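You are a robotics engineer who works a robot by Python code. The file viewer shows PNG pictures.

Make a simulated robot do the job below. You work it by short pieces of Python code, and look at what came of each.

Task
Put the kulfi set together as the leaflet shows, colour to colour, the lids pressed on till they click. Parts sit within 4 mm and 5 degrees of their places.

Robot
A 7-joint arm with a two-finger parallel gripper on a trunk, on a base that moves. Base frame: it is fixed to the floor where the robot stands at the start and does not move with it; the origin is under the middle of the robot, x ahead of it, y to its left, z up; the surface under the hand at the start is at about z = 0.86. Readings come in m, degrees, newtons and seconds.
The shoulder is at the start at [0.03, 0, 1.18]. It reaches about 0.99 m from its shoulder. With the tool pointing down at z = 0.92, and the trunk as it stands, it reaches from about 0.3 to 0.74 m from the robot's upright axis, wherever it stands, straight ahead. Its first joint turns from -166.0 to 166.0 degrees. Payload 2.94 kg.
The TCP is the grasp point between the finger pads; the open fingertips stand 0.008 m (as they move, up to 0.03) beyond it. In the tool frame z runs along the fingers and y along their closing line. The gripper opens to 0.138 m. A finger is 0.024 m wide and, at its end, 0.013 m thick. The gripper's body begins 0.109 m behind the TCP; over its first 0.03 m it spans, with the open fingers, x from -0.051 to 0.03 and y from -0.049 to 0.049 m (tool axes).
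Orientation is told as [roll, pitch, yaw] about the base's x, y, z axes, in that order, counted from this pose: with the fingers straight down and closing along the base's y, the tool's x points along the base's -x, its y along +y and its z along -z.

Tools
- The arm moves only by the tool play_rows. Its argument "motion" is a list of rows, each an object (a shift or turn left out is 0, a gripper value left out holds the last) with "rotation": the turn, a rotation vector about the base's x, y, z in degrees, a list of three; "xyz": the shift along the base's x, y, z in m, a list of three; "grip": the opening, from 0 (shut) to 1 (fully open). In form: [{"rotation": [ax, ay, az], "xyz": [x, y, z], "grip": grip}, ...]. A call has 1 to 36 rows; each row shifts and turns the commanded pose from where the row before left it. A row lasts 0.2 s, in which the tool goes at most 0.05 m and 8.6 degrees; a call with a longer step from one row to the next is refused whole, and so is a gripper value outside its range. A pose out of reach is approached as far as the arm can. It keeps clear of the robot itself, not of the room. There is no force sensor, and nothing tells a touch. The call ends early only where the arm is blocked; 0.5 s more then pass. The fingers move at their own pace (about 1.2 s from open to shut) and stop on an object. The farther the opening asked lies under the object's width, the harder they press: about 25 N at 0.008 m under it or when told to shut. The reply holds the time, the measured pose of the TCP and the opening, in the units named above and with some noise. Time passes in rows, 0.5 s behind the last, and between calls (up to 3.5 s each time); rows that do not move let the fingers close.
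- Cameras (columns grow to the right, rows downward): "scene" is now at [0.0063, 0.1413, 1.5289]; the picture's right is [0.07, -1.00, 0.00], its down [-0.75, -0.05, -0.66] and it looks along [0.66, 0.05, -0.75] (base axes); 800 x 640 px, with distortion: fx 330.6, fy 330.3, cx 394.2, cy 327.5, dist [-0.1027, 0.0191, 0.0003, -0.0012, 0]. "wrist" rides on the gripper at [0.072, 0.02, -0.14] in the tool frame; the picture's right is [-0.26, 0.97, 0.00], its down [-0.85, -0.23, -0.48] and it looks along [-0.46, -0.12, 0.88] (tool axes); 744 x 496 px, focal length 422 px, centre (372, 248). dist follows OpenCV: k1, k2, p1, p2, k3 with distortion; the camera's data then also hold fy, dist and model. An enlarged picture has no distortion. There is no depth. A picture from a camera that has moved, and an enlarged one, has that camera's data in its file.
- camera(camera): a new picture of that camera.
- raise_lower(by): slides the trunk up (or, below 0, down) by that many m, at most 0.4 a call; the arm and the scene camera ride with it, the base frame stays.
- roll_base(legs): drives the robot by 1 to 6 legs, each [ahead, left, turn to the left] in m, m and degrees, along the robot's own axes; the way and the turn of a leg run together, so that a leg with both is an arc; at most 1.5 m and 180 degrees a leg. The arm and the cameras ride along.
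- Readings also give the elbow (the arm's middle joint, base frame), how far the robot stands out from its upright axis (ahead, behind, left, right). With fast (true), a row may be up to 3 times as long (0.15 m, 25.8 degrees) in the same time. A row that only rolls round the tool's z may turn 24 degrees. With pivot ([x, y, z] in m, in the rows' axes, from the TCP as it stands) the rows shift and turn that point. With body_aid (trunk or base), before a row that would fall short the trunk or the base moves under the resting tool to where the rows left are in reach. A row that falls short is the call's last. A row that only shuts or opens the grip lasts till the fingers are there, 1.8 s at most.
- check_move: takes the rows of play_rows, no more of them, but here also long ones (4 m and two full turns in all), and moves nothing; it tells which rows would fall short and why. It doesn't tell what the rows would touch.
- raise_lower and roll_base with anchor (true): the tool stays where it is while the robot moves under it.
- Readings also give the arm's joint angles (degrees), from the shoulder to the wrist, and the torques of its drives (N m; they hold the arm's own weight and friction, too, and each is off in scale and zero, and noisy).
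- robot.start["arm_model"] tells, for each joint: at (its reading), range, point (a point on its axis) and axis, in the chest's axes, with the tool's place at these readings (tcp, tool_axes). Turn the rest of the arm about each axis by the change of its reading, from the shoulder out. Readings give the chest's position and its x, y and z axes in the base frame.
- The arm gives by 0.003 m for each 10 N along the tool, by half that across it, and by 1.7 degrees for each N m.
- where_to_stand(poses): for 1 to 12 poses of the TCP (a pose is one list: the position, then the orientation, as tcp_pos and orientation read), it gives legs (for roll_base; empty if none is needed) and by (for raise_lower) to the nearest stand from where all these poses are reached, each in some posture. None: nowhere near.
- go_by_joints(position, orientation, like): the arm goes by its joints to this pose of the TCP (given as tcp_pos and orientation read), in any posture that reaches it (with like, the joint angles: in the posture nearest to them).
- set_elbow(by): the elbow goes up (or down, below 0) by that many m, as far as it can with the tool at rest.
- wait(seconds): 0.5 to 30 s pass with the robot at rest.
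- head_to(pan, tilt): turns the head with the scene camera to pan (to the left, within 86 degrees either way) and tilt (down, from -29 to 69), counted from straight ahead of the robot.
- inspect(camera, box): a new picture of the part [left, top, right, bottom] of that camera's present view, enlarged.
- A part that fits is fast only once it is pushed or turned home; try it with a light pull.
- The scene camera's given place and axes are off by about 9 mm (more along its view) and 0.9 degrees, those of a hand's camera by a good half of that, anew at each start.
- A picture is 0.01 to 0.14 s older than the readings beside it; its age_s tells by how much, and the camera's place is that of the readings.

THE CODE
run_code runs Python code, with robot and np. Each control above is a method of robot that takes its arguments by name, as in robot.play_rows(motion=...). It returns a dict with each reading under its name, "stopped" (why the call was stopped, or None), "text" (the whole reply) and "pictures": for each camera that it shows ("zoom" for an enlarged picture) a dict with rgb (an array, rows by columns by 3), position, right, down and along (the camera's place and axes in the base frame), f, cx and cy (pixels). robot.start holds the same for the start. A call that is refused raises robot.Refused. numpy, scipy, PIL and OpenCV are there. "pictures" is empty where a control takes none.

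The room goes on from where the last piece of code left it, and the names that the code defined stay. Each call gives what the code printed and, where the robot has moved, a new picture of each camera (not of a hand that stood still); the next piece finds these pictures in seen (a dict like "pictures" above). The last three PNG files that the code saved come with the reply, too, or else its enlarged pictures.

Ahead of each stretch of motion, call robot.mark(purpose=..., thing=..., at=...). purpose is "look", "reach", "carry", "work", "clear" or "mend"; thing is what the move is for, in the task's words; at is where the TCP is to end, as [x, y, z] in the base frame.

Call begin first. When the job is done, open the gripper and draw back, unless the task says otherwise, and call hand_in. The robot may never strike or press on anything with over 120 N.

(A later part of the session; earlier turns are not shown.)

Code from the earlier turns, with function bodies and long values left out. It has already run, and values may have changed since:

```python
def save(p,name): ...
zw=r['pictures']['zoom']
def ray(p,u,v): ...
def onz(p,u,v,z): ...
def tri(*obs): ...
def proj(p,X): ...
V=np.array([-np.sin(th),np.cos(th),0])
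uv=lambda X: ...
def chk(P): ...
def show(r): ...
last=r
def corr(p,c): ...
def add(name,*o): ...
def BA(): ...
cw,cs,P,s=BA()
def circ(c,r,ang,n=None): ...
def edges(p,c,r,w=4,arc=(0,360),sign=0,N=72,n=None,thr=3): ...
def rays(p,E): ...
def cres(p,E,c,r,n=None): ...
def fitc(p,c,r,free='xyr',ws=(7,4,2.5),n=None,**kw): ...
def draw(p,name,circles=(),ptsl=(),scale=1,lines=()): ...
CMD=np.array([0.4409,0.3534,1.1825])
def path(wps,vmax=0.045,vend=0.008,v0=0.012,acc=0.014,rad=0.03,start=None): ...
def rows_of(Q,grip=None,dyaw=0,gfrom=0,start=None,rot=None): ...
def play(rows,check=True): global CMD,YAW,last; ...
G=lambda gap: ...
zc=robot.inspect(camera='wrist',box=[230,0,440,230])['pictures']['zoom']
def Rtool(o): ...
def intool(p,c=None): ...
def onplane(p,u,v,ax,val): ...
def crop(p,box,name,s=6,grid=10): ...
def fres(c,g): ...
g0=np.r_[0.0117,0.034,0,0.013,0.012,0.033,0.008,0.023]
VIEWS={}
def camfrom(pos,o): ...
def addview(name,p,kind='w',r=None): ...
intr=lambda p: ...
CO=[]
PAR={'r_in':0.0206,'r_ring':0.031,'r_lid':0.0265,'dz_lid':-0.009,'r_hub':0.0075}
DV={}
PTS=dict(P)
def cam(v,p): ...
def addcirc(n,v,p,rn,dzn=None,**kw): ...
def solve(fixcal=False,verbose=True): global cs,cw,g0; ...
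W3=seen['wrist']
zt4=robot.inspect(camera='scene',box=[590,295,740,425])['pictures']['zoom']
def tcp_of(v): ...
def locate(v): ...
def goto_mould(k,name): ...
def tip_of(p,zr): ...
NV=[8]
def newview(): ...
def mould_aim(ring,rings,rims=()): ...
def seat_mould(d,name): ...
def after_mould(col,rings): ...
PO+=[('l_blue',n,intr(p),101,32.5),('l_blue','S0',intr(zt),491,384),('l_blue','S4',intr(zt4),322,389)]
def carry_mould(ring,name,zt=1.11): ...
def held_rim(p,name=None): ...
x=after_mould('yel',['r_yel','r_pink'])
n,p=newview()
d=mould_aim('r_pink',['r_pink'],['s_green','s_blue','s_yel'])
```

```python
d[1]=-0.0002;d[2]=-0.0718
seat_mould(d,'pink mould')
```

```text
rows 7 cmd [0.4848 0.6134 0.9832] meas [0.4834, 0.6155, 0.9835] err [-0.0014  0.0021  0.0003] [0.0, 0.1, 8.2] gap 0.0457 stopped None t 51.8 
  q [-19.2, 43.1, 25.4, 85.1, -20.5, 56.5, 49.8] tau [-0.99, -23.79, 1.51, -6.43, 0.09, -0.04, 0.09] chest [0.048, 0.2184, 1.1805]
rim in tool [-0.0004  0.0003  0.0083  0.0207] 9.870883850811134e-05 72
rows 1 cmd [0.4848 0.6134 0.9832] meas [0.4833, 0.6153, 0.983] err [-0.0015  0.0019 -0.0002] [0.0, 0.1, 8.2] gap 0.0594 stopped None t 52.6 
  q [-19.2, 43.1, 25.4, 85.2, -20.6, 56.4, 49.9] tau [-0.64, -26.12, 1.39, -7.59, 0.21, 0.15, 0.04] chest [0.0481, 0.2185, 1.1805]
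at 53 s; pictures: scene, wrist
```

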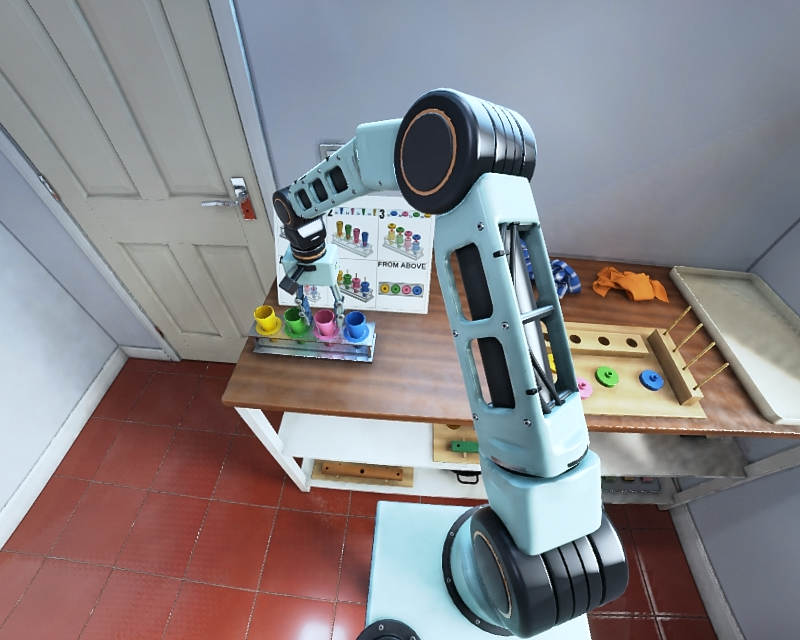

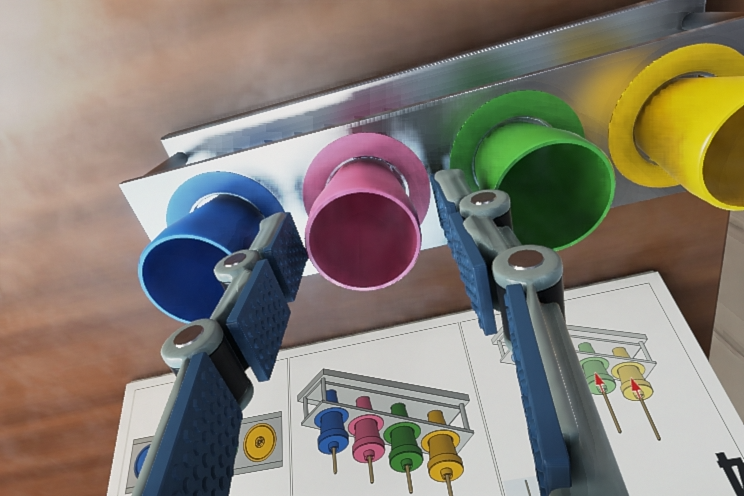

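```python
x=after_mould('pink',['r_pink','r_green','r_blue','r_yel'])
n='W%d'%(NV[0]-1);p=seen['wrist']
for k in ['s_blue','s_green']:addcirc(k,n,p,'r_in',sign=1)
from scipy.sparse import lil_matrix
def solve(verbose=True):
    global cw,cs,g0
    pn=sorted({o[0] for o in PO}|{o[0] for o in CO});vn=sorted(VIEWS);qn=sorted(PAR)
    x0=np.r_[cw,cs,g0,[PAR[k] for k in qn],np.concatenate([DV.get(v,np.zeros(6)) for v in vn]),np.concatenate([PTS[n] for n in pn])]
    i1=12+len(g0);i2=i1+len(qn);i3=i2+6*len(vn)
    def un(x):return x[:6],x[6:12],x[12:i1],dict(zip(qn,x[i1:i2])),dict(zip(vn,x[i2:i3].reshape(-1,6))),dict(zip(pn,x[i3:].reshape(-1,3)))
    def blocks(x):
        a,b,g,pa,dv,pt=un(x);cm={v:corr(corr(VIEWS[v][1],dv[v]),a if VIEWS[v][0]=='w' else b) for v in vn};out=[]
        for n,v,I,u_,v_ in PO:out.append((proj({**cm[v],**I},pt[n])[0]-[u_,v_])/I['f']/0.002)
        for n,v,I,E,rn,dzn in CO:
            c=pt[n]+[0,0,pa[dzn] if dzn else 0];out.append(cres({**cm[v],**I},E,c,pa[rn])/np.linalg.norm(c-cm[v]['position'])/0.0006)
        out.append(np.r_[fres(a,g),a[:3]/0.003,a[3:]/0.006,b[:3]/0.007,b[3:]/0.011,[(pa[k]-PAR[k])/0.005 for k in qn]])
        for v in vn:
            w=VIEWS[v][2];out.append(np.r_[dv[v][:3]/0.001*w,dv[v][3:]/0.0025*w])
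        return out
    B=blocks(x0);S=np.zeros((sum(map(len,B)),len(x0)),bool);i=0
    dep=[(o[1],o[0]) for o in PO]+[(o[1],o[0]) for o in CO]+[(None,None)]+[(v,None) for v in vn]
    for b,(v,n) in zip(B,dep):
        sl=slice(i,i+len(b));i+=len(b);S[sl,:i2]=1
        if v:j=i2+6*vn.index(v);S[sl,j:j+6]=1
        if n:j=i3+3*pn.index(n);S[sl,j:j+3]=1
    groups=[[j] for j in range(i2)]+[list(range(i2+k,i3,6)) for k in range(6)]+[list(range(i3+k,len(x0),3)) for k in range(3)]
    f=lambda x:np.concatenate(blocks(x));x=x0.copy()
    for it in range(8):
        r0=f(x);J=np.zeros(S.shape)
        for gr in groups:
            y=x.copy();y[gr]+=1e-6;dd=(f(y)-r0)/1e-6;J[:,gr]=S[:,gr]*dd[:,None]
        w=(1+r0**2)**-0.25;Jw=J*w[:,None];H=Jw.T@Jw+np.eye(len(x))/0.1**2;x=x-np.linalg.solve(H,Jw.T@(r0*w))
    cw,cs,g0,pa,dv,pt=un(x);PAR.update(pa);DV.update(dv);PTS.update(pt);sd=np.sqrt(np.diag(np.linalg.inv(H)))
    print('rms',np.sqrt(np.mean(r0**2)),'cw',cw,'sd',sd[:6],'\n g',g0,{k:round(float(v),4) for k,v in PAR.items()})
    if verbose:
        for n,d in zip(pn,sd[i3:].reshape(-1,3)):
            if n[0] in 'lsrkh':print(n,PTS[n],d)
solve()
print({v:DV[v] for v in DV})
pc=cam('W2',zc);C=[];EE=[]
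for r_,dz in ((0.0265,-0.009),(0.0075,0),(0.005,0),(0.003,-0.004)):
    x,E,e=fitc(pc,PTS['l_yel']+[0,0,dz],r_,ws=(4,2.5));print(x,e);C.append(x);EE.append(E)
draw(pc,'a.png',C,[],2)
crop(zt4,(235,345,380,465),'b.png')
```

```text
r_pink W15 [0.4843 0.6156 0.9268 0.031 ] e 0.00009 41
  r_green W15 [0.4757 0.6871 0.9266 0.0316] e 0.00016 37
  r_blue W15 [0.4935 0.5441 0.927  0.0311] e 0.00011 37
  r_yel W15 [0.466  0.7591 0.9267 0.0312] e 0.00006 39
located W15 [0.4841 0.6156 0.9824] t-CMD [-0.0007  0.0022 -0.0008] axis [-0.0044 -0.002  -1.    ] rms 1.99
pink [0.4846 0.6145 0.9746 0.0207] 4.164516482229458e-05 [-0.0001 -0.0005  0.0479]
  s_pink W15 [0.4846 0.6145 0.9746 0.0207] e 0.00004 72
  s_blue W15 [0.4945 0.5436 0.9744 0.0206] e 0.00006 45
  s_green W15 [0.4756 0.6855 0.9744 0.0207] e 0.00004 50
rms 0.7880413068100536 cw [ 0.0027 -0.0025  0.0028 -0.0024 -0.0036  0.0019] sd [0.0002 0.0005 0.0011 0.001  0.001  0.0008] 
 g [0.0116 0.0338 0.0011 0.0131 0.0129 0.0367 0.0077 0.0284] {'r_in': 0.0207, 'r_ring': 0.0309, 'r_lid': 0.0265, 'dz_lid': -0.009, 'r_hub': 0.0075}
l_blue [ 0.546  -0.1889  0.8897] [0.0008 0.0015 0.0026]
l_green [ 0.5325 -0.0721  0.8895] [0.0006 0.0008 0.0016]
l_pink [0.4855 0.0016 0.8896] [0.0011 0.0011 0.0022]
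l_yel [0.5459 0.0544 0.8884] [0.0006 0.0005 0.0016]
leaf_BR [0.6475 0.3908 0.8664] [0.0044 0.0012 0.006 ]
r_blue [0.4935 0.5443 0.9268] [0.0005 0.0003 0.0012]
r_green [0.4751 0.6869 0.927 ] [0.0005 0.0003 0.0012]
r_pink [0.4842 0.6157 0.927 ] [0.0005 0.0003 0.0012]
r_yel [0.4657 0.7581 0.9273] [0.0005 0.0004 0.0012]
s_blue [0.4945 0.544  0.9737] [0.0005 0.0003 0.0012]
s_green [0.4753 0.6861 0.974 ] [0.0005 0.0003 0.0012]
s_pink [0.4844 0.615  0.9741] [0.0005 0.0003 0.0012]
s_yel [0.4658 0.7581 0.9745] [0.0005 0.0004 0.0012]
{'S0': array([-0.0001,  0.0001, -0.0005, -0.0004,  0.0005, -0.0001]), 'S1': array([ 0.    , -0.    ,  0.0004, -0.0001, -0.0003, -0.0003]), 'W0': array([ 0.0001, -0.    , -0.0002, -0.0018,  0.0005, -0.0001]), 'W1': array([ 0.0003,  0.0007,  0.0007, -0.0013, -0.0005,  0.0003]), 'W2': array([ 0.0007, -0.0004, -0.0003,  0.0001,  0.0001,  0.0005]), 'S4': array([ 0.    , -0.    , -0.    , -0.    ,  0.0002, -0.    ]), 'W3': array([-0.0003, -0.0006,  0.0002, -0.0013, -0.0005, -0.0003]), 'W4': array([ 0.0003, -0.0003,  0.    , -0.0008,  0.    , -0.0008]), 'W5': array([ 0.0002,  0.0001,  0.0008,  0.0011,  0.    , -0.0015]), 'W6': array([-0.0004, -0.    , -0.0003,  0.0016, -0.0005, -0.0009]), 'W7': array([-0.0002, -0.0005, -0.    , -0.0008,  0.0002,  0.0002]), 'W8': array([ 0.0012,  0.    , -0.0006, -0.0006, -0.0028, -0.0005]), 'W9': array([-0.0006,  0.0003,  0.0004,  0.0033, -0.003 , -0.0008]), 'W10': array([-0.0005,  0.0001,  0.0011, -0.0004,  0.0005,  0.0005]), 'W11': array([-0.0005, -0.0003, -0.0002, -0.0012,  0.0023, -0.0005]), 'W12': array([-0.0009,  0.0013, -0.0005,  0.0022,  0.0068,  0.0005]), 'W14': array([ 0.0004,  0.0009, -0.001 , -0.0009,  0.0002, -0.0001]), 'W15': array([ 0.0005, -0.0002,  0.0007, -0.0005, -0.0018, -0.0002]), 'W13': array([0., 0., 0.,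 0., 0., 0.])}
[0.5455 0.0541 0.8794 0.0268] 0.00010776448215939899
[0.5458 0.0547 0.8884 0.0081] 2.202977614373762e-05
[0.5458 0.0546 0.8884 0.0055] 1.2770657271723648e-05
[0.5458 0.0543 0.8844 0.0036] 6.168515180298849e-05
at 53 s; pictures: a.png, b.png
```

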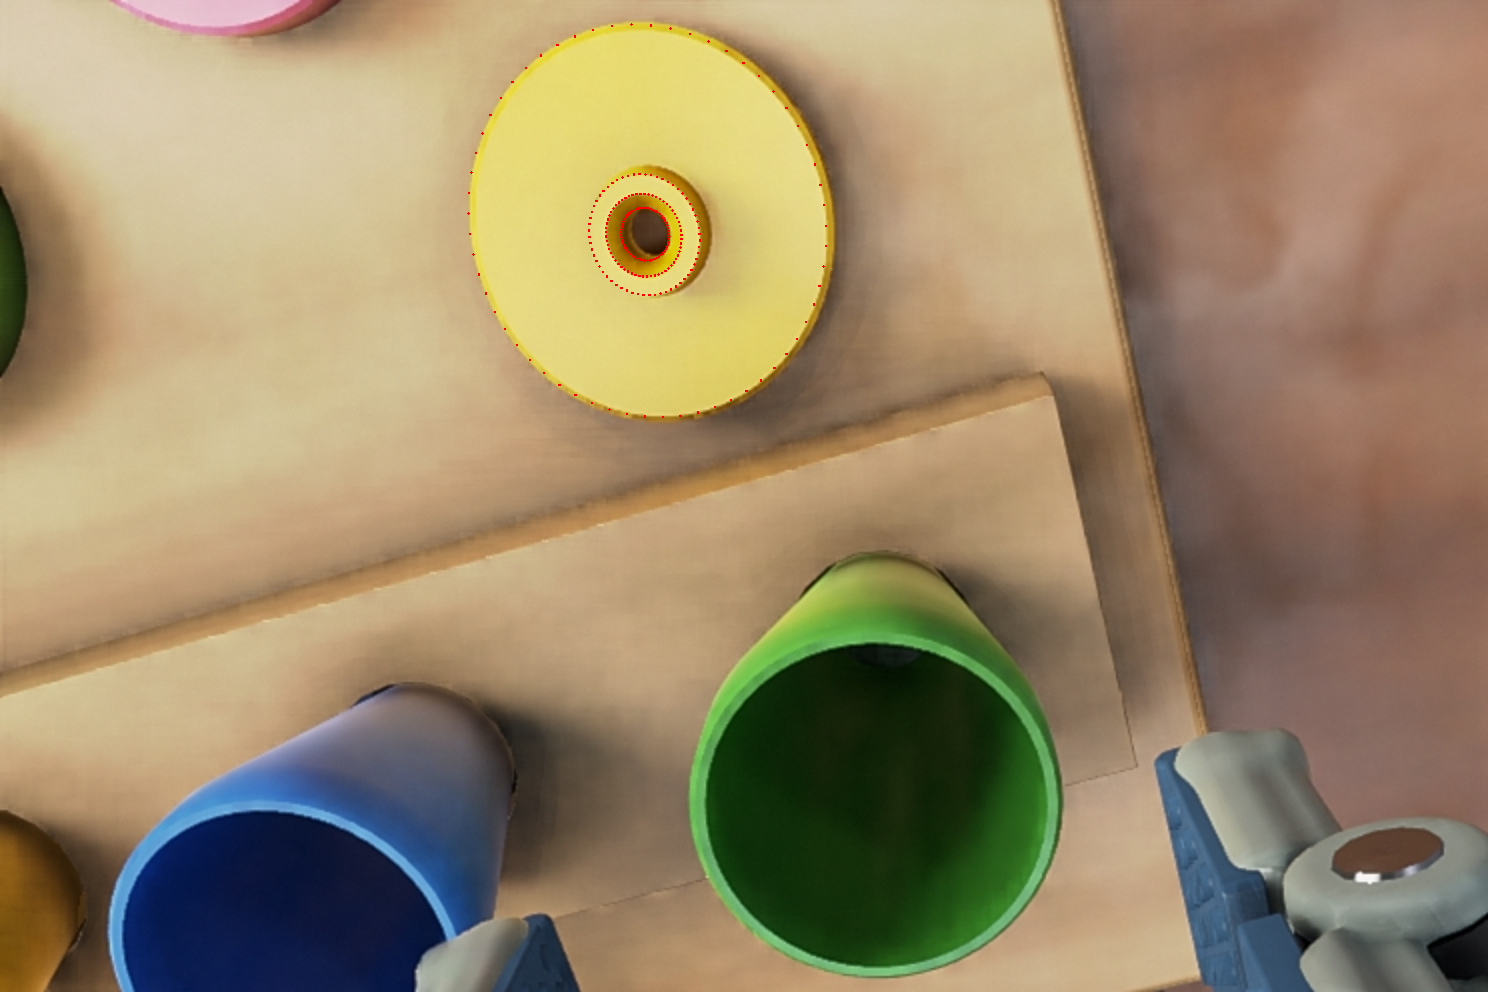

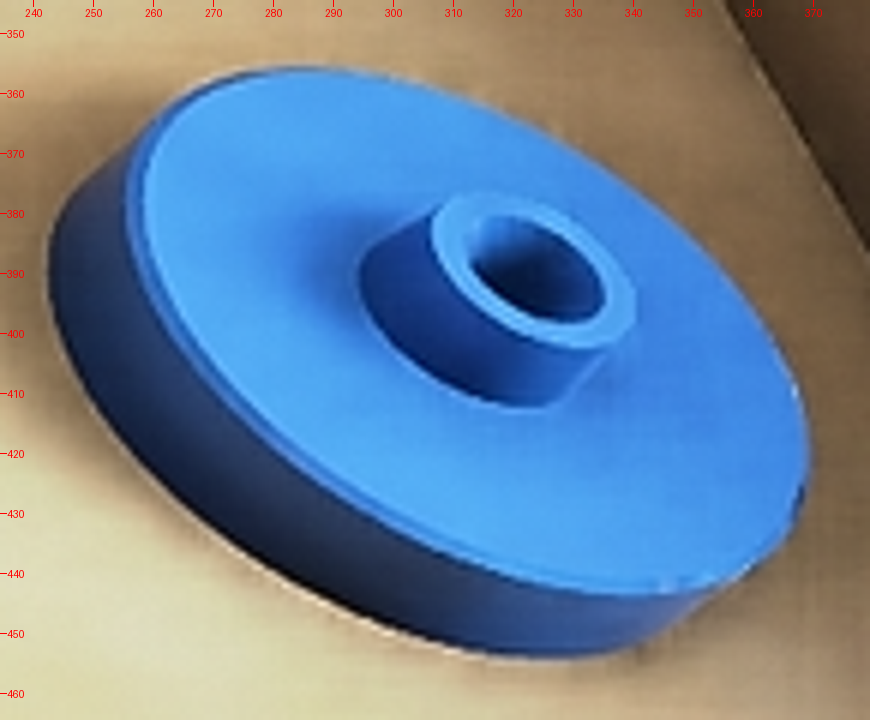

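```python
pb=cam('S4',zt4);c=PTS['l_blue']
x,E,e=fitc(pb,c,0.008,free='xy',ws=(3,2));print('hub top',x,e);c=x[:3]
az=np.degrees(np.arctan2(*(pb['position']-c)[[1,0]]))
for nm,r_,dz in (('hub base',0.008,-0.010),('lid bottom',0.0268,-0.023)):
    x,E,e=fitc(pb,c+[0,0,dz],r_,free='z',arc=(az-60,az+60),ws=(4,2));print(nm,x[2]-c[2],e)
x,E,e=fitc(pb,c+[0,0,-0.01],0.026,free='zr',ws=(3,2));print('lid top',x[2]-c[2],x[3],e)
PAR.update(r_hub=0.008,r_fun=0.0055,dz_lid=-0.010,r_lid=0.0262)
OFF=np.array([-0.0007,0.0018,-0.0008])
g=np.r_[PTS['l_yel'][:2],0.9095];c=g-OFF
robot.mark(purpose='reach',thing='yellow lid',at=g.round(4).tolist())
Q=path([np.r_[CMD[:2],1.055],np.r_[CMD[:2]-0.15*V[:2],1.05],np.r_[c[:2],0.98],np.r_[c[:2],0.94]],rad=[0.042,0.08,0.035],vend=0.006,acc=0.012)
r=play(rows_of(Q,grip=G(0.034),gfrom=4))
```

```text
hub top [ 0.5459 -0.1895  0.8897  0.008 ] 4.9837415293229985e-05
hub base -0.009424469384320178 0.00011670013593786163
lid bottom -0.021360197726490227 7.345627180068044e-05
lid top -0.009451165201871503 0.02725065861538776 4.479805331615225e-05
rows 18 cmd [0.5466 0.0526 0.94  ] meas [0.5462, 0.0547, 0.9399] err [-0.0004  0.0021 -0.0001] [0.2, -0.1, 8.2] gap 0.0338 stopped None t 56.5 
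  q [41.9, 37.3, 18.0, 102.5, -15.8, 42.6, -15.8] tau [-1.4, -22.28, 0.76, -6.58, 0.02, -0.07, 0.15] chest [0.0481, 0.2184, 1.18]
at 57 s; pictures: scene, wrist
```

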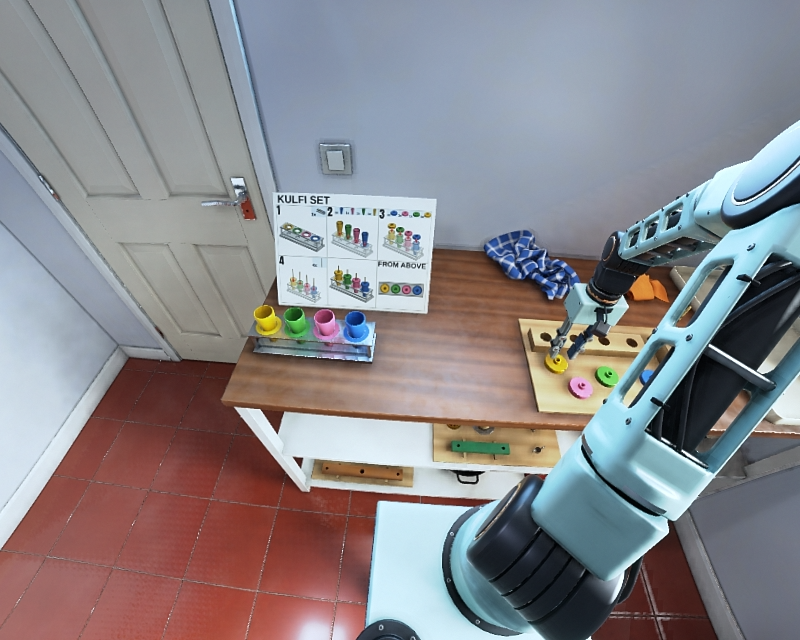

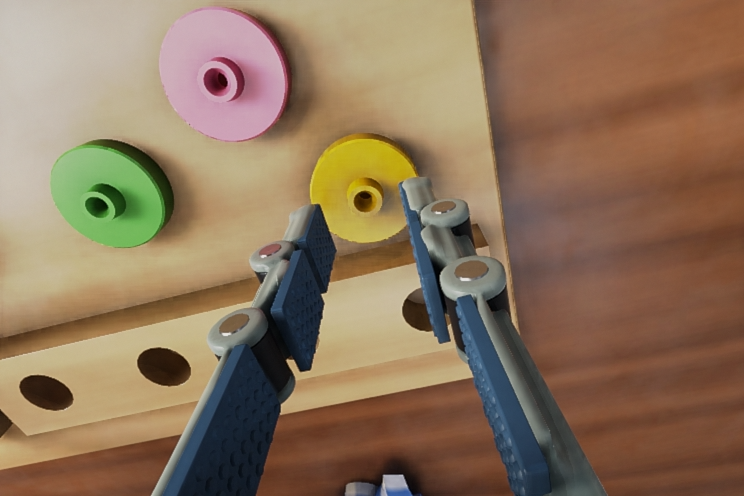

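```python
n,p=newview()
zy=robot.inspect(camera='wrist',box=[275,125,475,260])['pictures']['zoom'];save(zy,'a.png')
zo=robot.inspect(camera='wrist',box=[40,0,310,255])['pictures']['zoom']
addcirc('l_yel',n,zy,'r_fun',ws=(8,4,2.5),sign=1);addcirc('l_yel','W2',zc,'r_fun',ws=(3,2),sign=1)
for k in ('l_pink','l_green'):addcirc(k,n,zo,'r_fun',ws=(4,3,2),sign=1)
for k in ('l_yel','l_pink','l_green'):addcirc(k,'W0',zw,'r_fun',ws=(2.5,2),sign=1)
for k in ('l_yel','l_green'):addcirc(k,'W3',W3,'r_fun',ws=(2.5,2),sign=1)
PAR['r_lid']=0.0268
for k,pp in (('l_yel',zy),('l_pink',zo),('l_green',zo)):addcirc(k,n,pp,'r_lid','dz_lid',arc=(-75,75),ws=(5,3))
addcirc('l_yel','W2',zc,'r_lid','dz_lid',ws=(3,2))
solve();t,R=locate(n);print('lid in tool',R.T@(PTS['l_yel']-t))
zs_=robot.inspect(camera='scene',box=[525,325,605,389])['pictures']['zoom'];save(zs_,'b.png')
```

```text
l_yel W16 [0.5471 0.0546 0.8884 0.0056] e 0.00001 72
  l_yel W2 [0.5458 0.0546 0.8884 0.0055] e 0.00001 72
  l_pink W16 [0.4864 0.0009 0.8896 0.0056] e 0.00001 72
  l_green W16 [ 0.5337 -0.0727  0.8895  0.0055] e 0.00002 66
  l_yel W0 [0.5468 0.0545 0.8884 0.0052] e 0.00009 63
  l_pink W0 [0.4862 0.0011 0.8896 0.0052] e 0.00012 61
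  l_green W0 [ 0.5331 -0.0723  0.8895  0.0052] e 0.00012 59
  l_yel W3 [0.5457 0.0543 0.8884 0.0054] e 0.00003 72
  l_green W3 [ 0.5325 -0.0727  0.8895  0.0053] e 0.00005 72
  l_yel W16 [0.5489 0.054  0.8784 0.0254] e 0.00006 49
  l_pink W16 [0.4862 0.0002 0.8796 0.0269] e 0.00005 60
  l_green W16 [ 0.5346 -0.0737  0.8795  0.0263] e 0.00011 72
  l_yel W2 [0.5456 0.054  0.8784 0.0269] e 0.00011 64
rms 0.9255662682308562 cw [ 0.0026 -0.0025  0.0028 -0.0029 -0.0031  0.0018] sd [0.0002 0.0005 0.0011 0.0009 0.0009 0.0008] 
 g [0.0116 0.0337 0.0011 0.0131 0.0129 0.0366 0.0077 0.0284] {'r_in': 0.0208, 'r_ring': 0.031, 'r_lid': 0.0263, 'dz_lid': -0.0086, 'r_hub': 0.008, 'r_fun': 0.0054}
l_blue [ 0.5463 -0.1886  0.8899] [0.0007 0.0014 0.0026]
l_green [ 0.5328 -0.0717  0.8903] [0.0006 0.0005 0.0013]
l_pink [0.4857 0.0015 0.8908] [0.0005 0.0004 0.0013]
l_yel [0.5458 0.0548 0.8902] [0.0005 0.0004 0.0013]
leaf_BR [0.6479 0.3907 0.8662] [0.0044 0.0011 0.006 ]
r_blue [0.4937 0.5442 0.9267] [0.0005 0.0003 0.0012]
r_green [0.4752 0.6869 0.9268] [0.0005 0.0003 0.0012]
r_pink [0.4844 0.6157 0.9269] [0.0005 0.0003 0.0012]
r_yel [0.4657 0.7582 0.9272] [0.0005 0.0003 0.0012]
s_blue [0.4946 0.5439 0.9735] [0.0005 0.0003 0.0012]
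s_green [0.4754 0.6861 0.9738] [0.0005 0.0003 0.0012]
s_pink [0.4845 0.6149 0.9739] [0.0005 0.0003 0.0012]
s_yel [0.4658 0.7581 0.9744] [0.0005 0.0003 0.0012]
located W16 [0.5451 0.0555 0.9394] t-CMD [-0.0015  0.0029 -0.0006] axis [ 0.0013  0.0048 -1.    ] rms 1.71
lid in tool [-0.0006 -0.001   0.0492]
at 57 s; pictures: a.png, b.png
```

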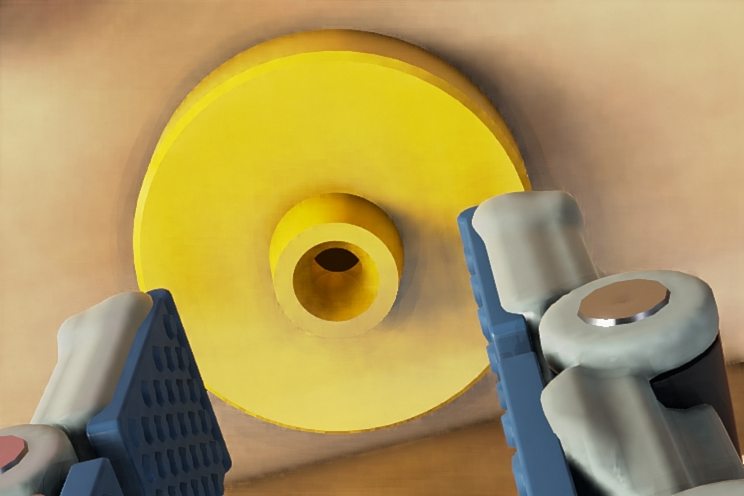

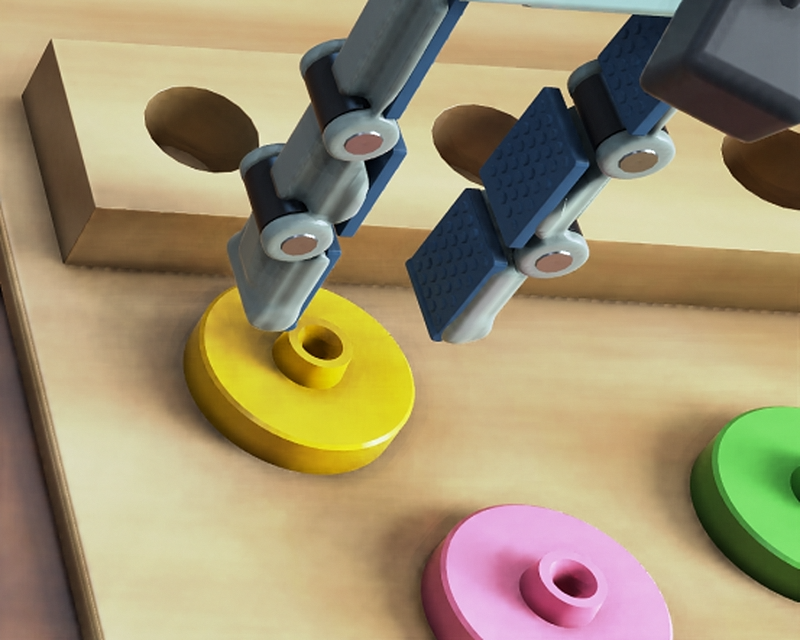

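```python
CO=[o for o in CO if o[4]!='r_lid' and not(o[4]=='r_fun' and o[1] in('W0',))]
for k,pp in (('l_yel',zy),('l_pink',zo),('l_green',zo)):addcirc(k,n,pp,'r_hub',ws=(2.5,2))
addcirc('l_yel','W2',zc,'r_hub',ws=(2.5,2))
solve();t,R=locate(n);print('lid in tool',R.T@(PTS['l_yel']-t))
ty=intool(zy)
for nm,q,y in [('L tn',(170,291),-.018),('L tf',(232,467),-.018)]:print(nm,onplane(ty,*q,1,y))
for nm,q in [('L tn',(170,291)),('R tn',(458,217))]:print(nm,onplane(ty,*q,0,0.0116))
ps=cam('S4',zs_)
for nm,a,b in [('L tn',(170,291),(433,340)),('L tf',(232,467),(407,264))]:
    X,e=tri((cam(n,zy),*a),(ps,*b));print(nm,R.T@(X-t),e)
pq=cam(n,zy);c=PTS['l_yel'];az=np.degrees(np.arctan2(*(pq['position']-c)[[1,0]]))
x,E,e=fitc(pq,c+[0,0,-0.0095],0.008,free='z',arc=(az-60,az+60),ws=(4,2));print('hub base',x[2]-c[2],e)
x,E,e=fitc(pq,c+[0,0,-0.0095],0.0258,free='zr',ws=(3,2));print('flat top',x[2]-c[2],x[3],e)
x,E,e=fitc(pq,c+[0,0,-0.022],0.027,free='z',arc=(az-50,az+50),ws=(5,3));print('bottom',x[2]-c[2],e)
```

```text
l_yel W16 [0.5459 0.0549 0.8902 0.008 ] e 0.00002 64
  l_pink W16 [0.4858 0.0016 0.8908 0.008 ] e 0.00002 71
  l_green W16 [ 0.5327 -0.0716  0.8903  0.008 ] e 0.00002 70
  l_yel W2 [0.5459 0.055  0.8902 0.008 ] e 0.00002 72
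rms 0.7653470205925516 cw [ 0.0027 -0.0024  0.0028 -0.0022 -0.0037  0.0018] sd [0.0002 0.0005 0.0011 0.001  0.001  0.0008] 
 g [0.0116 0.0338 0.0011 0.0131 0.0129 0.0367 0.0077 0.0284] {'r_in': 0.0207, 'r_ring': 0.0309, 'r_lid': 0.0263, 'dz_lid': -0.0086, 'r_hub': 0.008, 'r_fun': 0.0055}
l_blue [ 0.5462 -0.1889  0.8898] [0.0007 0.0015 0.0026]
l_green [ 0.5326 -0.0723  0.8896] [0.0006 0.0006 0.0014]
l_pink [0.4855 0.0013 0.8903] [0.0005 0.0005 0.0014]
l_yel [0.5458 0.0547 0.8894] [0.0005 0.0004 0.0014]
leaf_BR [0.6475 0.3907 0.8664] [0.0044 0.0012 0.006 ]
r_blue [0.4935 0.5443 0.9268] [0.0005 0.0003 0.0012]
r_green [0.4751 0.6869 0.9269] [0.0005 0.0003 0.0012]
r_pink [0.4843 0.6157 0.927 ] [0.0005 0.0003 0.0012]
r_yel [0.4657 0.7581 0.9272] [0.0005 0.0004 0.0012]
s_blue [0.4945 0.5439 0.9736] [0.0005 0.0003 0.0012]
s_green [0.4753 0.6861 0.9739] [0.0005 0.0003 0.0012]
s_pink [0.4844 0.6149 0.974 ] [0.0005 0.0003 0.0012]
s_yel [0.4658 0.7581 0.9744] [0.0005 0.0003 0.0012]
located W16 [0.5449 0.0554 0.9391] t-CMD [-0.0017  0.0028 -0.0009] axis [ 0.0003  0.0031 -1.    ] rms 0.43
lid in tool [-0.0008 -0.001   0.0497]
L tn [ 0.0097 -0.018   0.0329]
L tf [-0.0145 -0.018   0.0323]
L tn [ 0.0116 -0.0168  0.0278]
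R tn [0.0116 0.017  0.0277]
L tn [ 0.0127 -0.0167  0.026 ] [0.0005, 0.0005]
L tf [-0.0107 -0.0166  0.0256] [0.0004, 0.0004]
hub base -0.010930306117241217 7.151978089877525e-05
flat top -0.009567299221387215 0.026088371511922302 7.69831977009243e-05
bottom -0.02220837878086046 6.182615595185133e-05
at 57 s; pictures: none, as the robot has not moved
```

```python
d=PTS['l_yel']-t;d[2]=-0.0297
r=play(rows_of(path([CMD+d],vmax=0.015,v0=0.01,vend=0.004,acc=0.006))+[{'grip':G(0.006)}])
zy2=robot.inspect(camera='wrist',box=[275,135,475,290])['pictures']['zoom'];save(zy2,'a.png')
zs_=robot.inspect(camera='scene',box=[525,335,595,391])['pictures']['zoom'];save(zs_,'b.png')
```

```text
rows 5 cmd [0.5475 0.0519 0.9103] meas [0.546, 0.0538, 0.9111] err [-0.0015  0.0019  0.0008] [-0.1, -0.2, 8.3] gap 0.0176 stopped None t 58.3 
  q [40.6, 40.2, 16.5, 102.8, -16.9, 39.1, -14.8] tau [-0.82, -21.44, 0.19, -4.46, 0.01, 0.18, 0.12] chest [0.0478, 0.2186, 1.18]
at 58 s; pictures: scene, wrist, a.png, b.png
```

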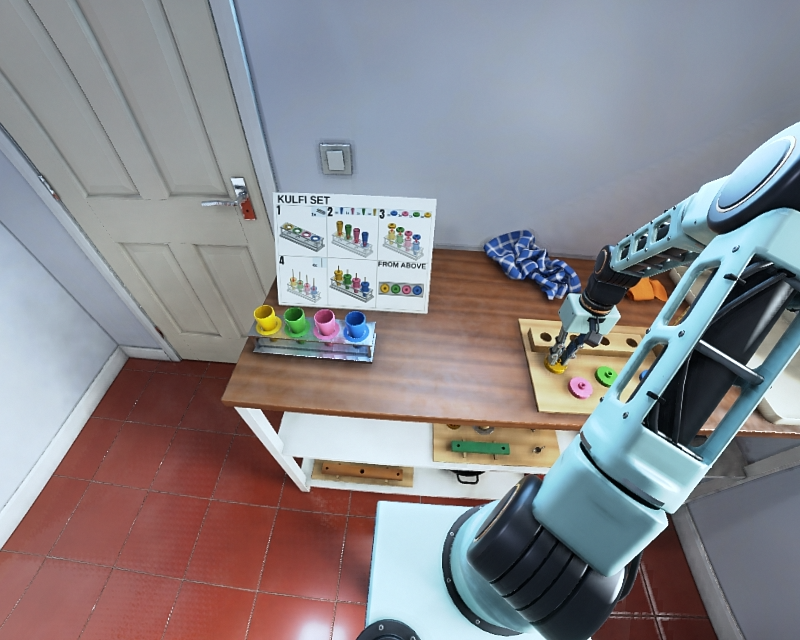

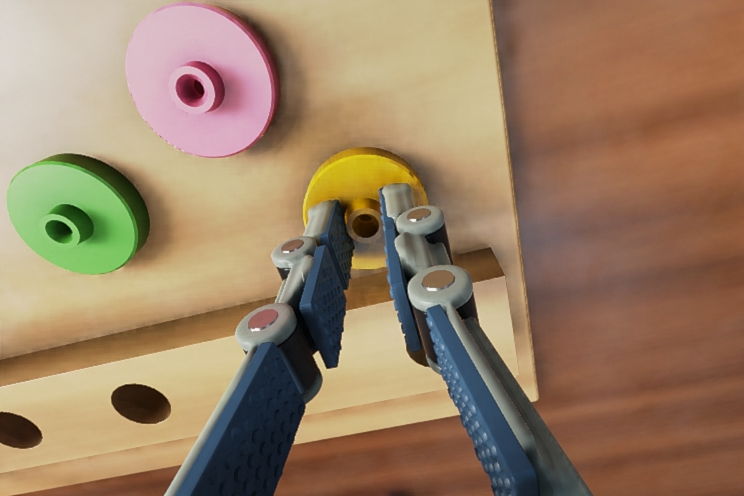

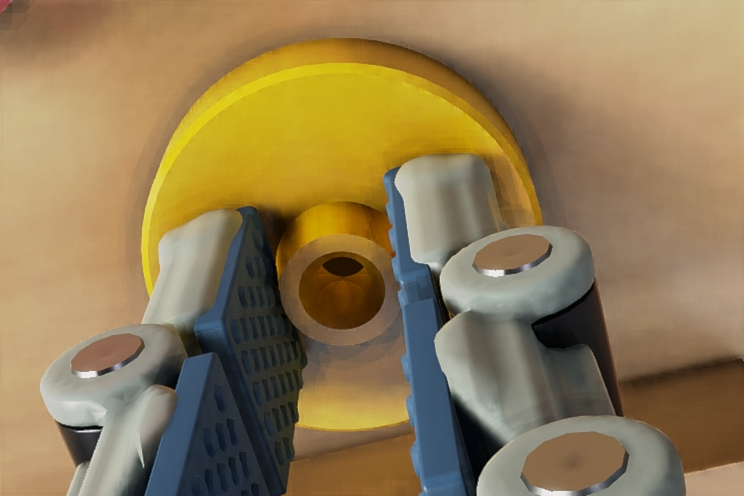

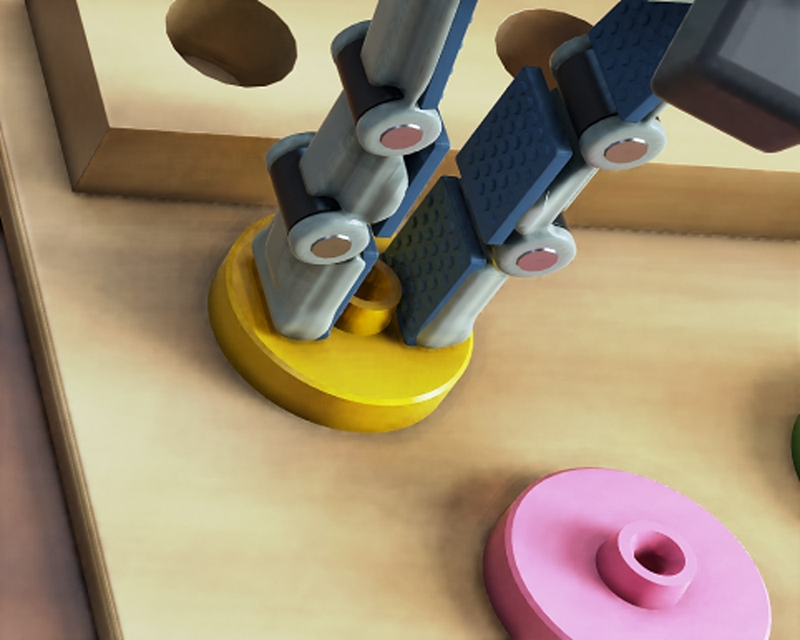

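```python
def held_lid(p,name=None):
    t=intool(p);x,E,e=fitc(t,[0,0,0.0205],PAR['r_fun'],free='xy',sign=1,ws=(8,4,2.5));
    x2,E2,e2=fitc(t,[x[0],x[1],0.0301],0.0261,free='xyz',arc=(-50,85),ws=(3,2.5,2),sign=0,N=50)
    print('hub in tool',x,'%.5f'%e,len(E),'| top',x2,'%.5f'%e2,len(E2))
    if name:draw(t,name,[x,x2],[],2)
    return x,x2
n,p=newview()
for k in ('l_pink','l_green'):addcirc(k,n,p,'r_fun',ws=(4,3,2),sign=1);addcirc(k,n,p,'r_hub',ws=(2,1.5))
t,R=locate(n);print('hub top in tool by world',R.T@(PTS['l_yel']-t));held_lid(zy2)
def carry_lid(col,name):
    g=np.r_[PTS['s_'+col][:2],1.007];robot.mark(purpose='carry',thing=name,at=g.round(4).tolist());c=g-OFF
    ent=PTS['r_blue'][:2]-0.11*V[:2]
    return play(rows_of(path([np.r_[CMD[:2],0.975],np.r_[ent,1.062],np.r_[c[:2],1.062],np.r_[c[:2],1.04]],rad=[0.045,0.06,0.02],vend=0.005,acc=0.012)))
OFF=np.array([-0.0009,0.002,-0.0005])
r=carry_lid('yel','yellow lid')
```

```text
l_pink W17 [0.486  0.     0.8903 0.005 ] e 0.00017 67
  l_pink W17 [0.486  0.0007 0.8903 0.008 ] e 0.00003 69
  l_green W17 [ 0.5331 -0.0729  0.8896  0.0054] e 0.00004 66
  l_green W17 [ 0.5331 -0.0727  0.8896  0.008 ] e 0.00006 53
located W17 [0.5456 0.0553 0.9112] t-CMD [-0.002   0.0035  0.0009] axis [ 0.0028 -0.0006 -1.    ] rms 3.13
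hub top in tool by world [-0.0001 -0.0007  0.0218]
hub in tool [ 0.0003 -0.      0.0205  0.0055] 0.00004 72 | top [ 0.0002 -0.      0.0289  0.0261] 0.00001 48
rows 21 cmd [0.4667 0.7561 1.04  ] meas [0.4649, 0.7593, 1.0389] err [-0.0018  0.0032 -0.0011] [-0.1, -0.2, 8.3] gap 0.0176 stopped None t 62.9 
  q [-35.5, 56.4, 26.0, 49.3, -22.1, 78.1, 55.2] tau [-0.07, -31.38, 1.63, -7.95, 0.12, -0.04, 0.08] chest [0.0474, 0.2192, 1.1793]
at 63 s; pictures: scene, wrist
```

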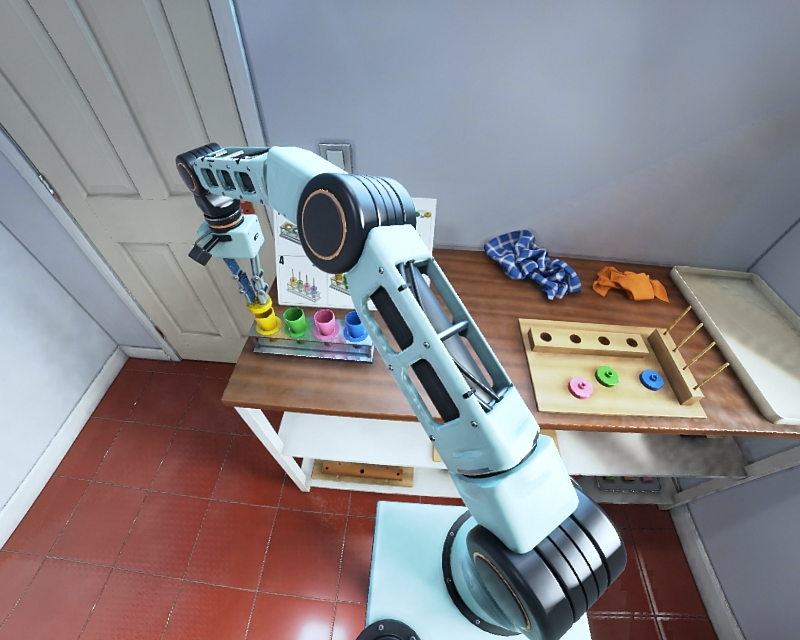

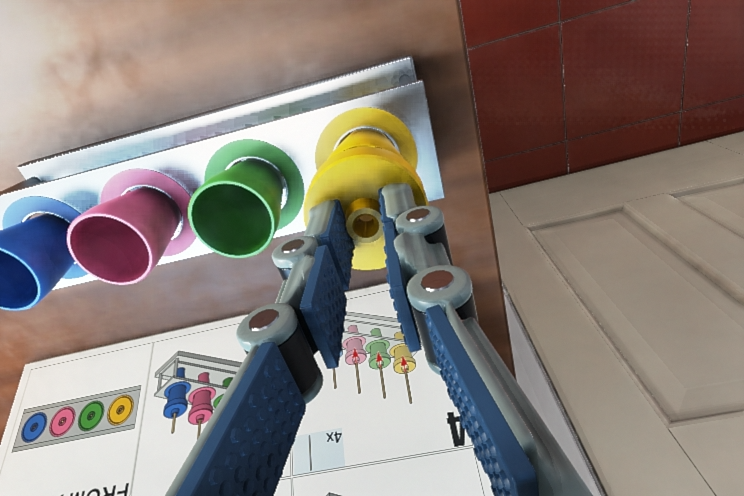

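```python
CO=[o for o in CO if not(o[0]=='l_pink' and o[1]=='W17' and o[4]=='r_fun')]
def held_lid(p,name=None):
    t=intool(p);x,E,e=fitc(t,[0,0,0.0193],PAR['r_fun'],free='xy',sign=1,ws=(6,4,2.5));
    x2,E2,e2=fitc(t,[x[0],x[1],0.0289],0.0261,free='xyz',arc=(-50,85),ws=(3,2.5,2),sign=0,N=50)
    print('hub in tool',x,'%.5f'%e,len(E),'| top',x2,'%.5f'%e2,len(E2))
    if name:draw(t,name,[x,x2],[],2)
    return x,x2
def lid_aim(col,rims,hubs=(),rings=()):
    n,p=newview()
    z=robot.inspect(camera='wrist',box=[275,100,475,280])['pictures']['zoom']
    for k in rims:addcirc(k,n,p,'r_in',sign=1,ws=(5,3,2))
    for k in hubs:addcirc(k,n,p,'r_hub',ws=(3,2,1.5))
    for k in rings:addcirc(k,n,p,'r_ring',arc=(110,270),ws=(4,2.5))
    t,R=locate(n);x,x2=held_lid(z)
    b=t+R@np.r_[x2[:2],x2[2]+0.0126];d=PTS['s_'+col]-b;print('rim - lid bottom',d)
    draw(cam(n,z),'a.png',[np.r_[PTS['s_'+col],0.0223],np.r_[b,0.0272],np.r_[PTS['r_'+col],0.0309]],[],2)
    return d
d=lid_aim('yel',['s_green','s_pink','s_blue'],rings=['r_yel'])
```

```text
s_green W18 [0.4745 0.6868 0.9739 0.0206] e 0.00003 72
  s_pink W18 [0.4835 0.6159 0.974  0.0206] e 0.00003 72
  s_blue W18 [0.4937 0.545  0.9736 0.0204] e 0.00002 33
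  r_yel W18 [0.4649 0.7586 0.9272 0.0307] e 0.00006 68
located W18 [0.4655 0.7594 1.0393] t-CMD [-0.0012  0.0033 -0.0007] axis [ 0.0031 -0.0001 -1.    ] rms 0.72
hub in tool [0.0008 0.0002 0.0193 0.0055] 0.00001 72 | top [0.0003 0.     0.0287 0.0261] 0.00001 47
rim - lid bottom [ 0.0005 -0.0012 -0.0236]
at 63 s; pictures: a.png
```

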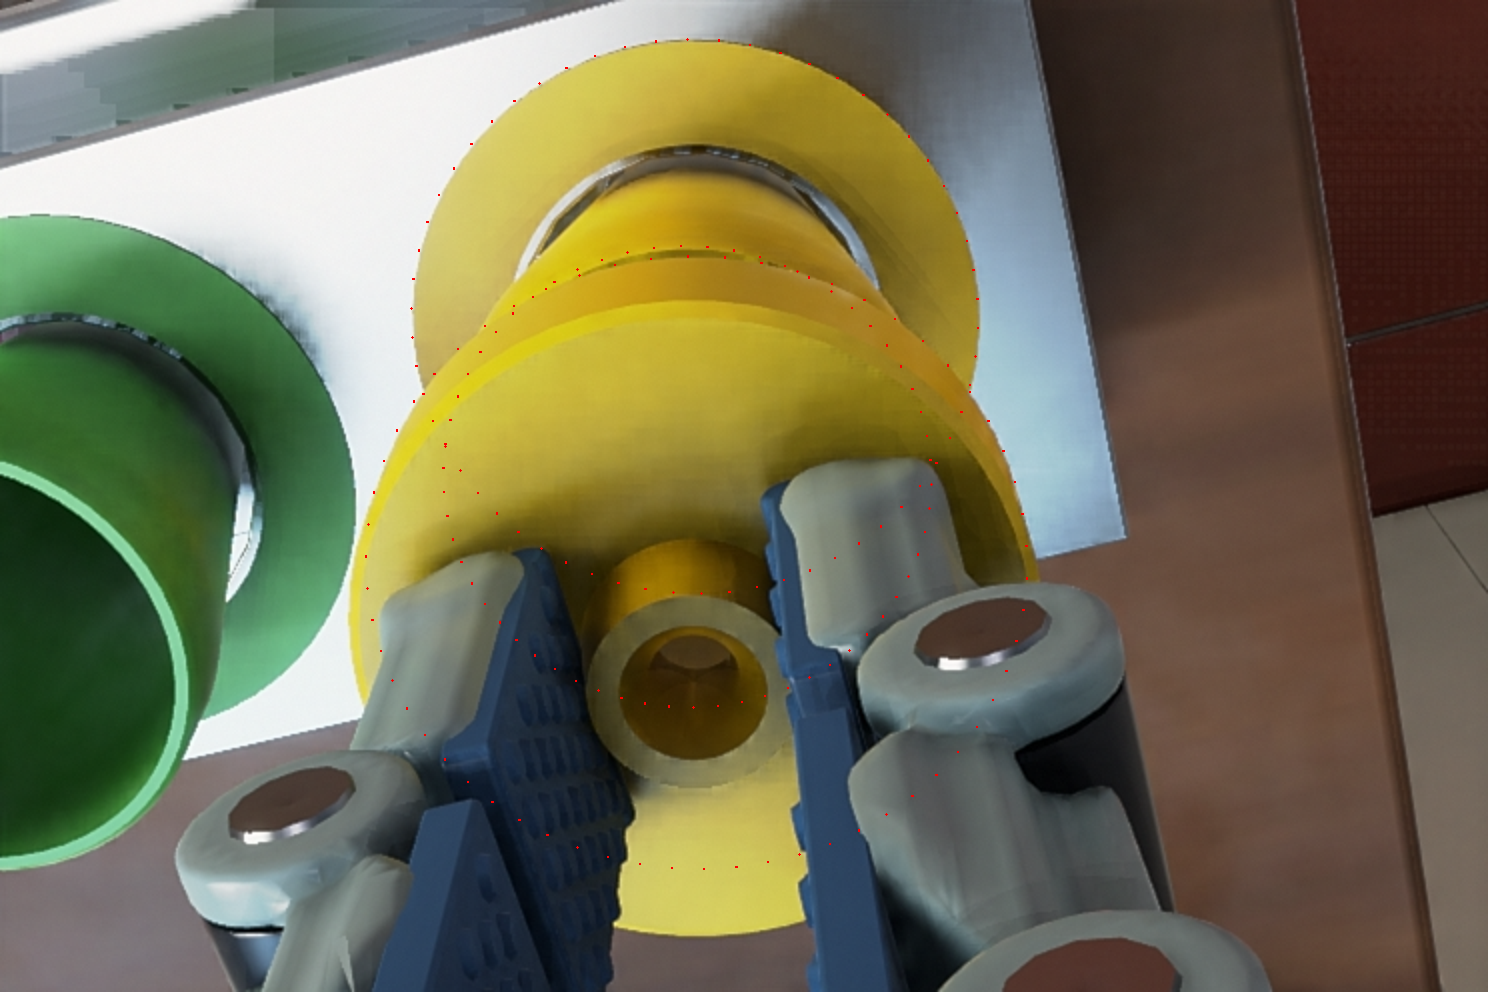

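```python
tgt=CMD+d+[0,0,-0.0096]
r=play(rows_of(path([[tgt[0],tgt[1],CMD[2]-0.012],tgt],vmax=0.007,v0=0.006,vend=0.003,acc=0.002,rad=0.004)))
def lid_state(rims=(),hubs=(),rings=(),col=None,sbox=None):
    n='W%d'%NV[0];NV[0]+=1;p=robot.camera(camera='wrist')['pictures']['wrist'];addview(n,p,r=last)
    z=robot.inspect(camera='wrist',box=[275,100,475,280])['pictures']['zoom'];save(z,'a.png')
    n0=len(CO)
    for k in rims:addcirc(k,n,p,'r_in',sign=1,ws=(5,3,2))
    for k in hubs:addcirc(k,n,p,'r_hub',ws=(3,2,1.5))
    for k in rings:addcirc(k,n,p,'r_ring',arc=(120,250),ws=(4,2.5))
    t,R=locate(n);x,x2=held_lid(z);top=t+R@x2[:3];print('lid top - rim',top-PTS['s_'+col]);del CO[n0:];del VIEWS[n]
    if sbox:save(robot.inspect(camera='scene',box=sbox)['pictures']['zoom'],'b.png')
    return top
top=lid_state(['s_green','s_pink'],rings=['r_yel'],col='yel',sbox=[240,285,320,349])
```

```text
rows 6 cmd [0.4672 0.7549 1.0069] meas [0.4663, 0.7578, 1.0067] err [-0.0009  0.0029 -0.0002] [-0.1, -0.3, 8.1] gap 0.0176 stopped None t 64.3 
  q [-35.1, 57.7, 25.4, 52.3, -22.3, 73.8, 55.6] tau [-0.63, -28.73, 1.23, -6.67, 0.18, -0.05, 0.08] chest [0.0473, 0.2189, 1.1793]
  s_green W19 [0.4749 0.6858 0.9739 0.0207] e 0.00003 72
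  s_pink W19 [0.4839 0.6146 0.974  0.0207] e 0.00003 70
  r_yel W19 [0.4652 0.7578 0.9272 0.0307] e 0.00003 72
located W19 [0.4664 0.7579 1.0074] t-CMD [-0.0008  0.003   0.0005] axis [ 0.004   0.0003 -1.    ] rms 0.50
hub in tool [0.0008 0.0002 0.0193 0.0055] 0.00001 72 | top [0.0003 0.     0.0288 0.0261] 0.00001 46
lid top - rim [ 0.0004 -0.0003  0.0041]
at 64 s; pictures: scene, wrist, a.png, b.png
```

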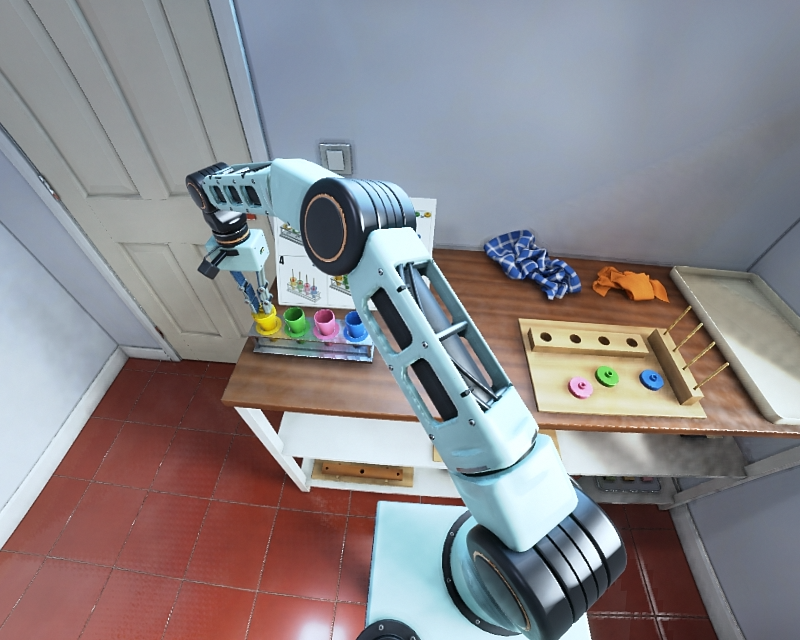

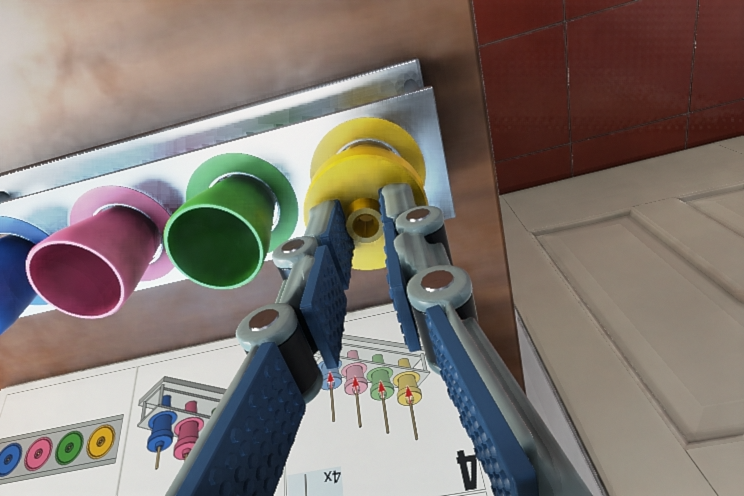

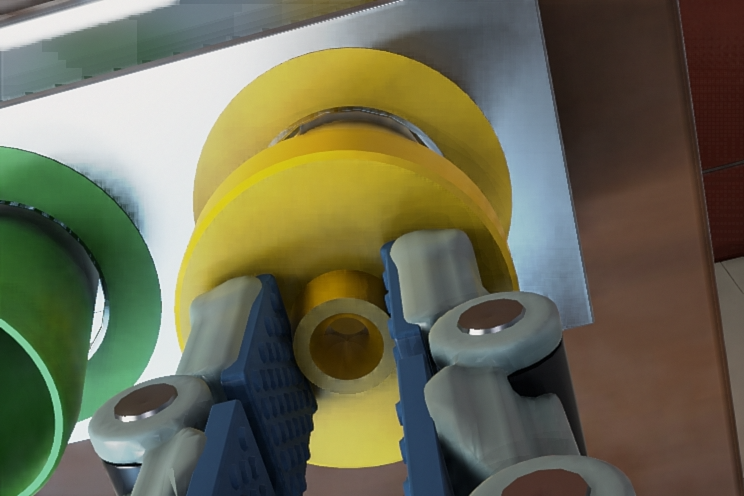

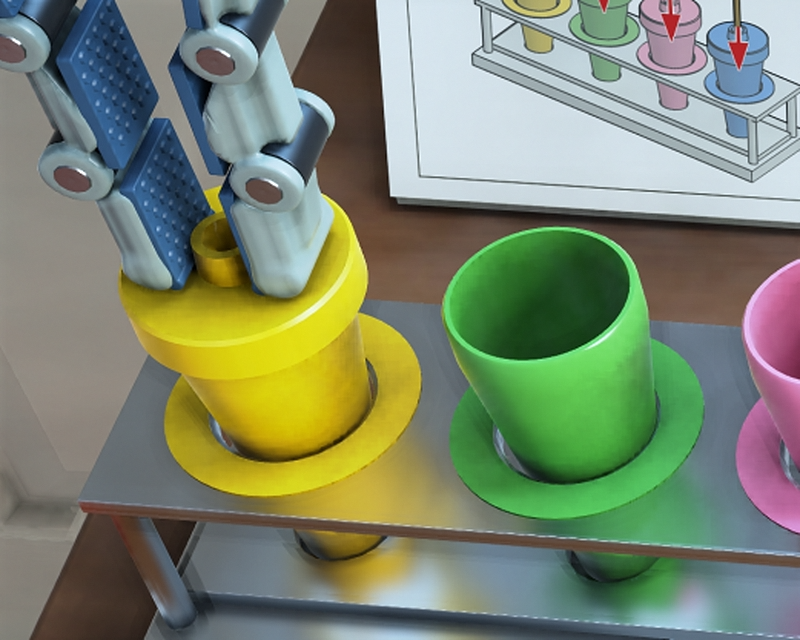

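```python
robot.mark(purpose='work',thing='yellow lid',at=[0.4662,0.758,1.005])
r=play([{'xyz':[0,0,-0.0025]},{'xyz':[0,0,-0.0025]},{'xyz':[0,0,-0.002]}])
top=lid_state(['s_green','s_pink'],rings=['r_yel'],col='yel',sbox=[240,285,320,349])
```

```text
rows 3 cmd [0.4672 0.7549 0.9999] meas [0.4656, 0.7573, 1.0061] err [-0.0016  0.0024  0.0062] [0.0, -0.4, 8.1] gap 0.0176 stopped None t 65.1 
  q [-35.2, 57.8, 25.3, 52.3, -22.3, 73.6, 55.7] tau [-1.19, -19.74, 0.37, -4.8, 0.17, -0.25, 0.03] chest [0.0472, 0.219, 1.1787]
  s_green W20 [0.4746 0.686  0.9739 0.0207] e 0.00002 72
  s_pink W20 [0.4836 0.6149 0.974  0.0207] e 0.00003 71
  r_yel W20 [0.4651 0.7578 0.9272 0.0307] e 0.00003 72
located W20 [0.4662 0.758  1.0062] t-CMD [-0.0009  0.0031  0.0064] axis [ 0.0053  0.0023 -1.    ] rms 0.47
hub in tool [0.0008 0.0002 0.0193 0.0055] 0.00001 72 | top [0.0003 0.     0.0288 0.0261] 0.00001 47
lid top - rim [ 0.0003 -0.0001  0.003 ]
at 65 s; pictures: scene, wrist, a.png, b.png
```

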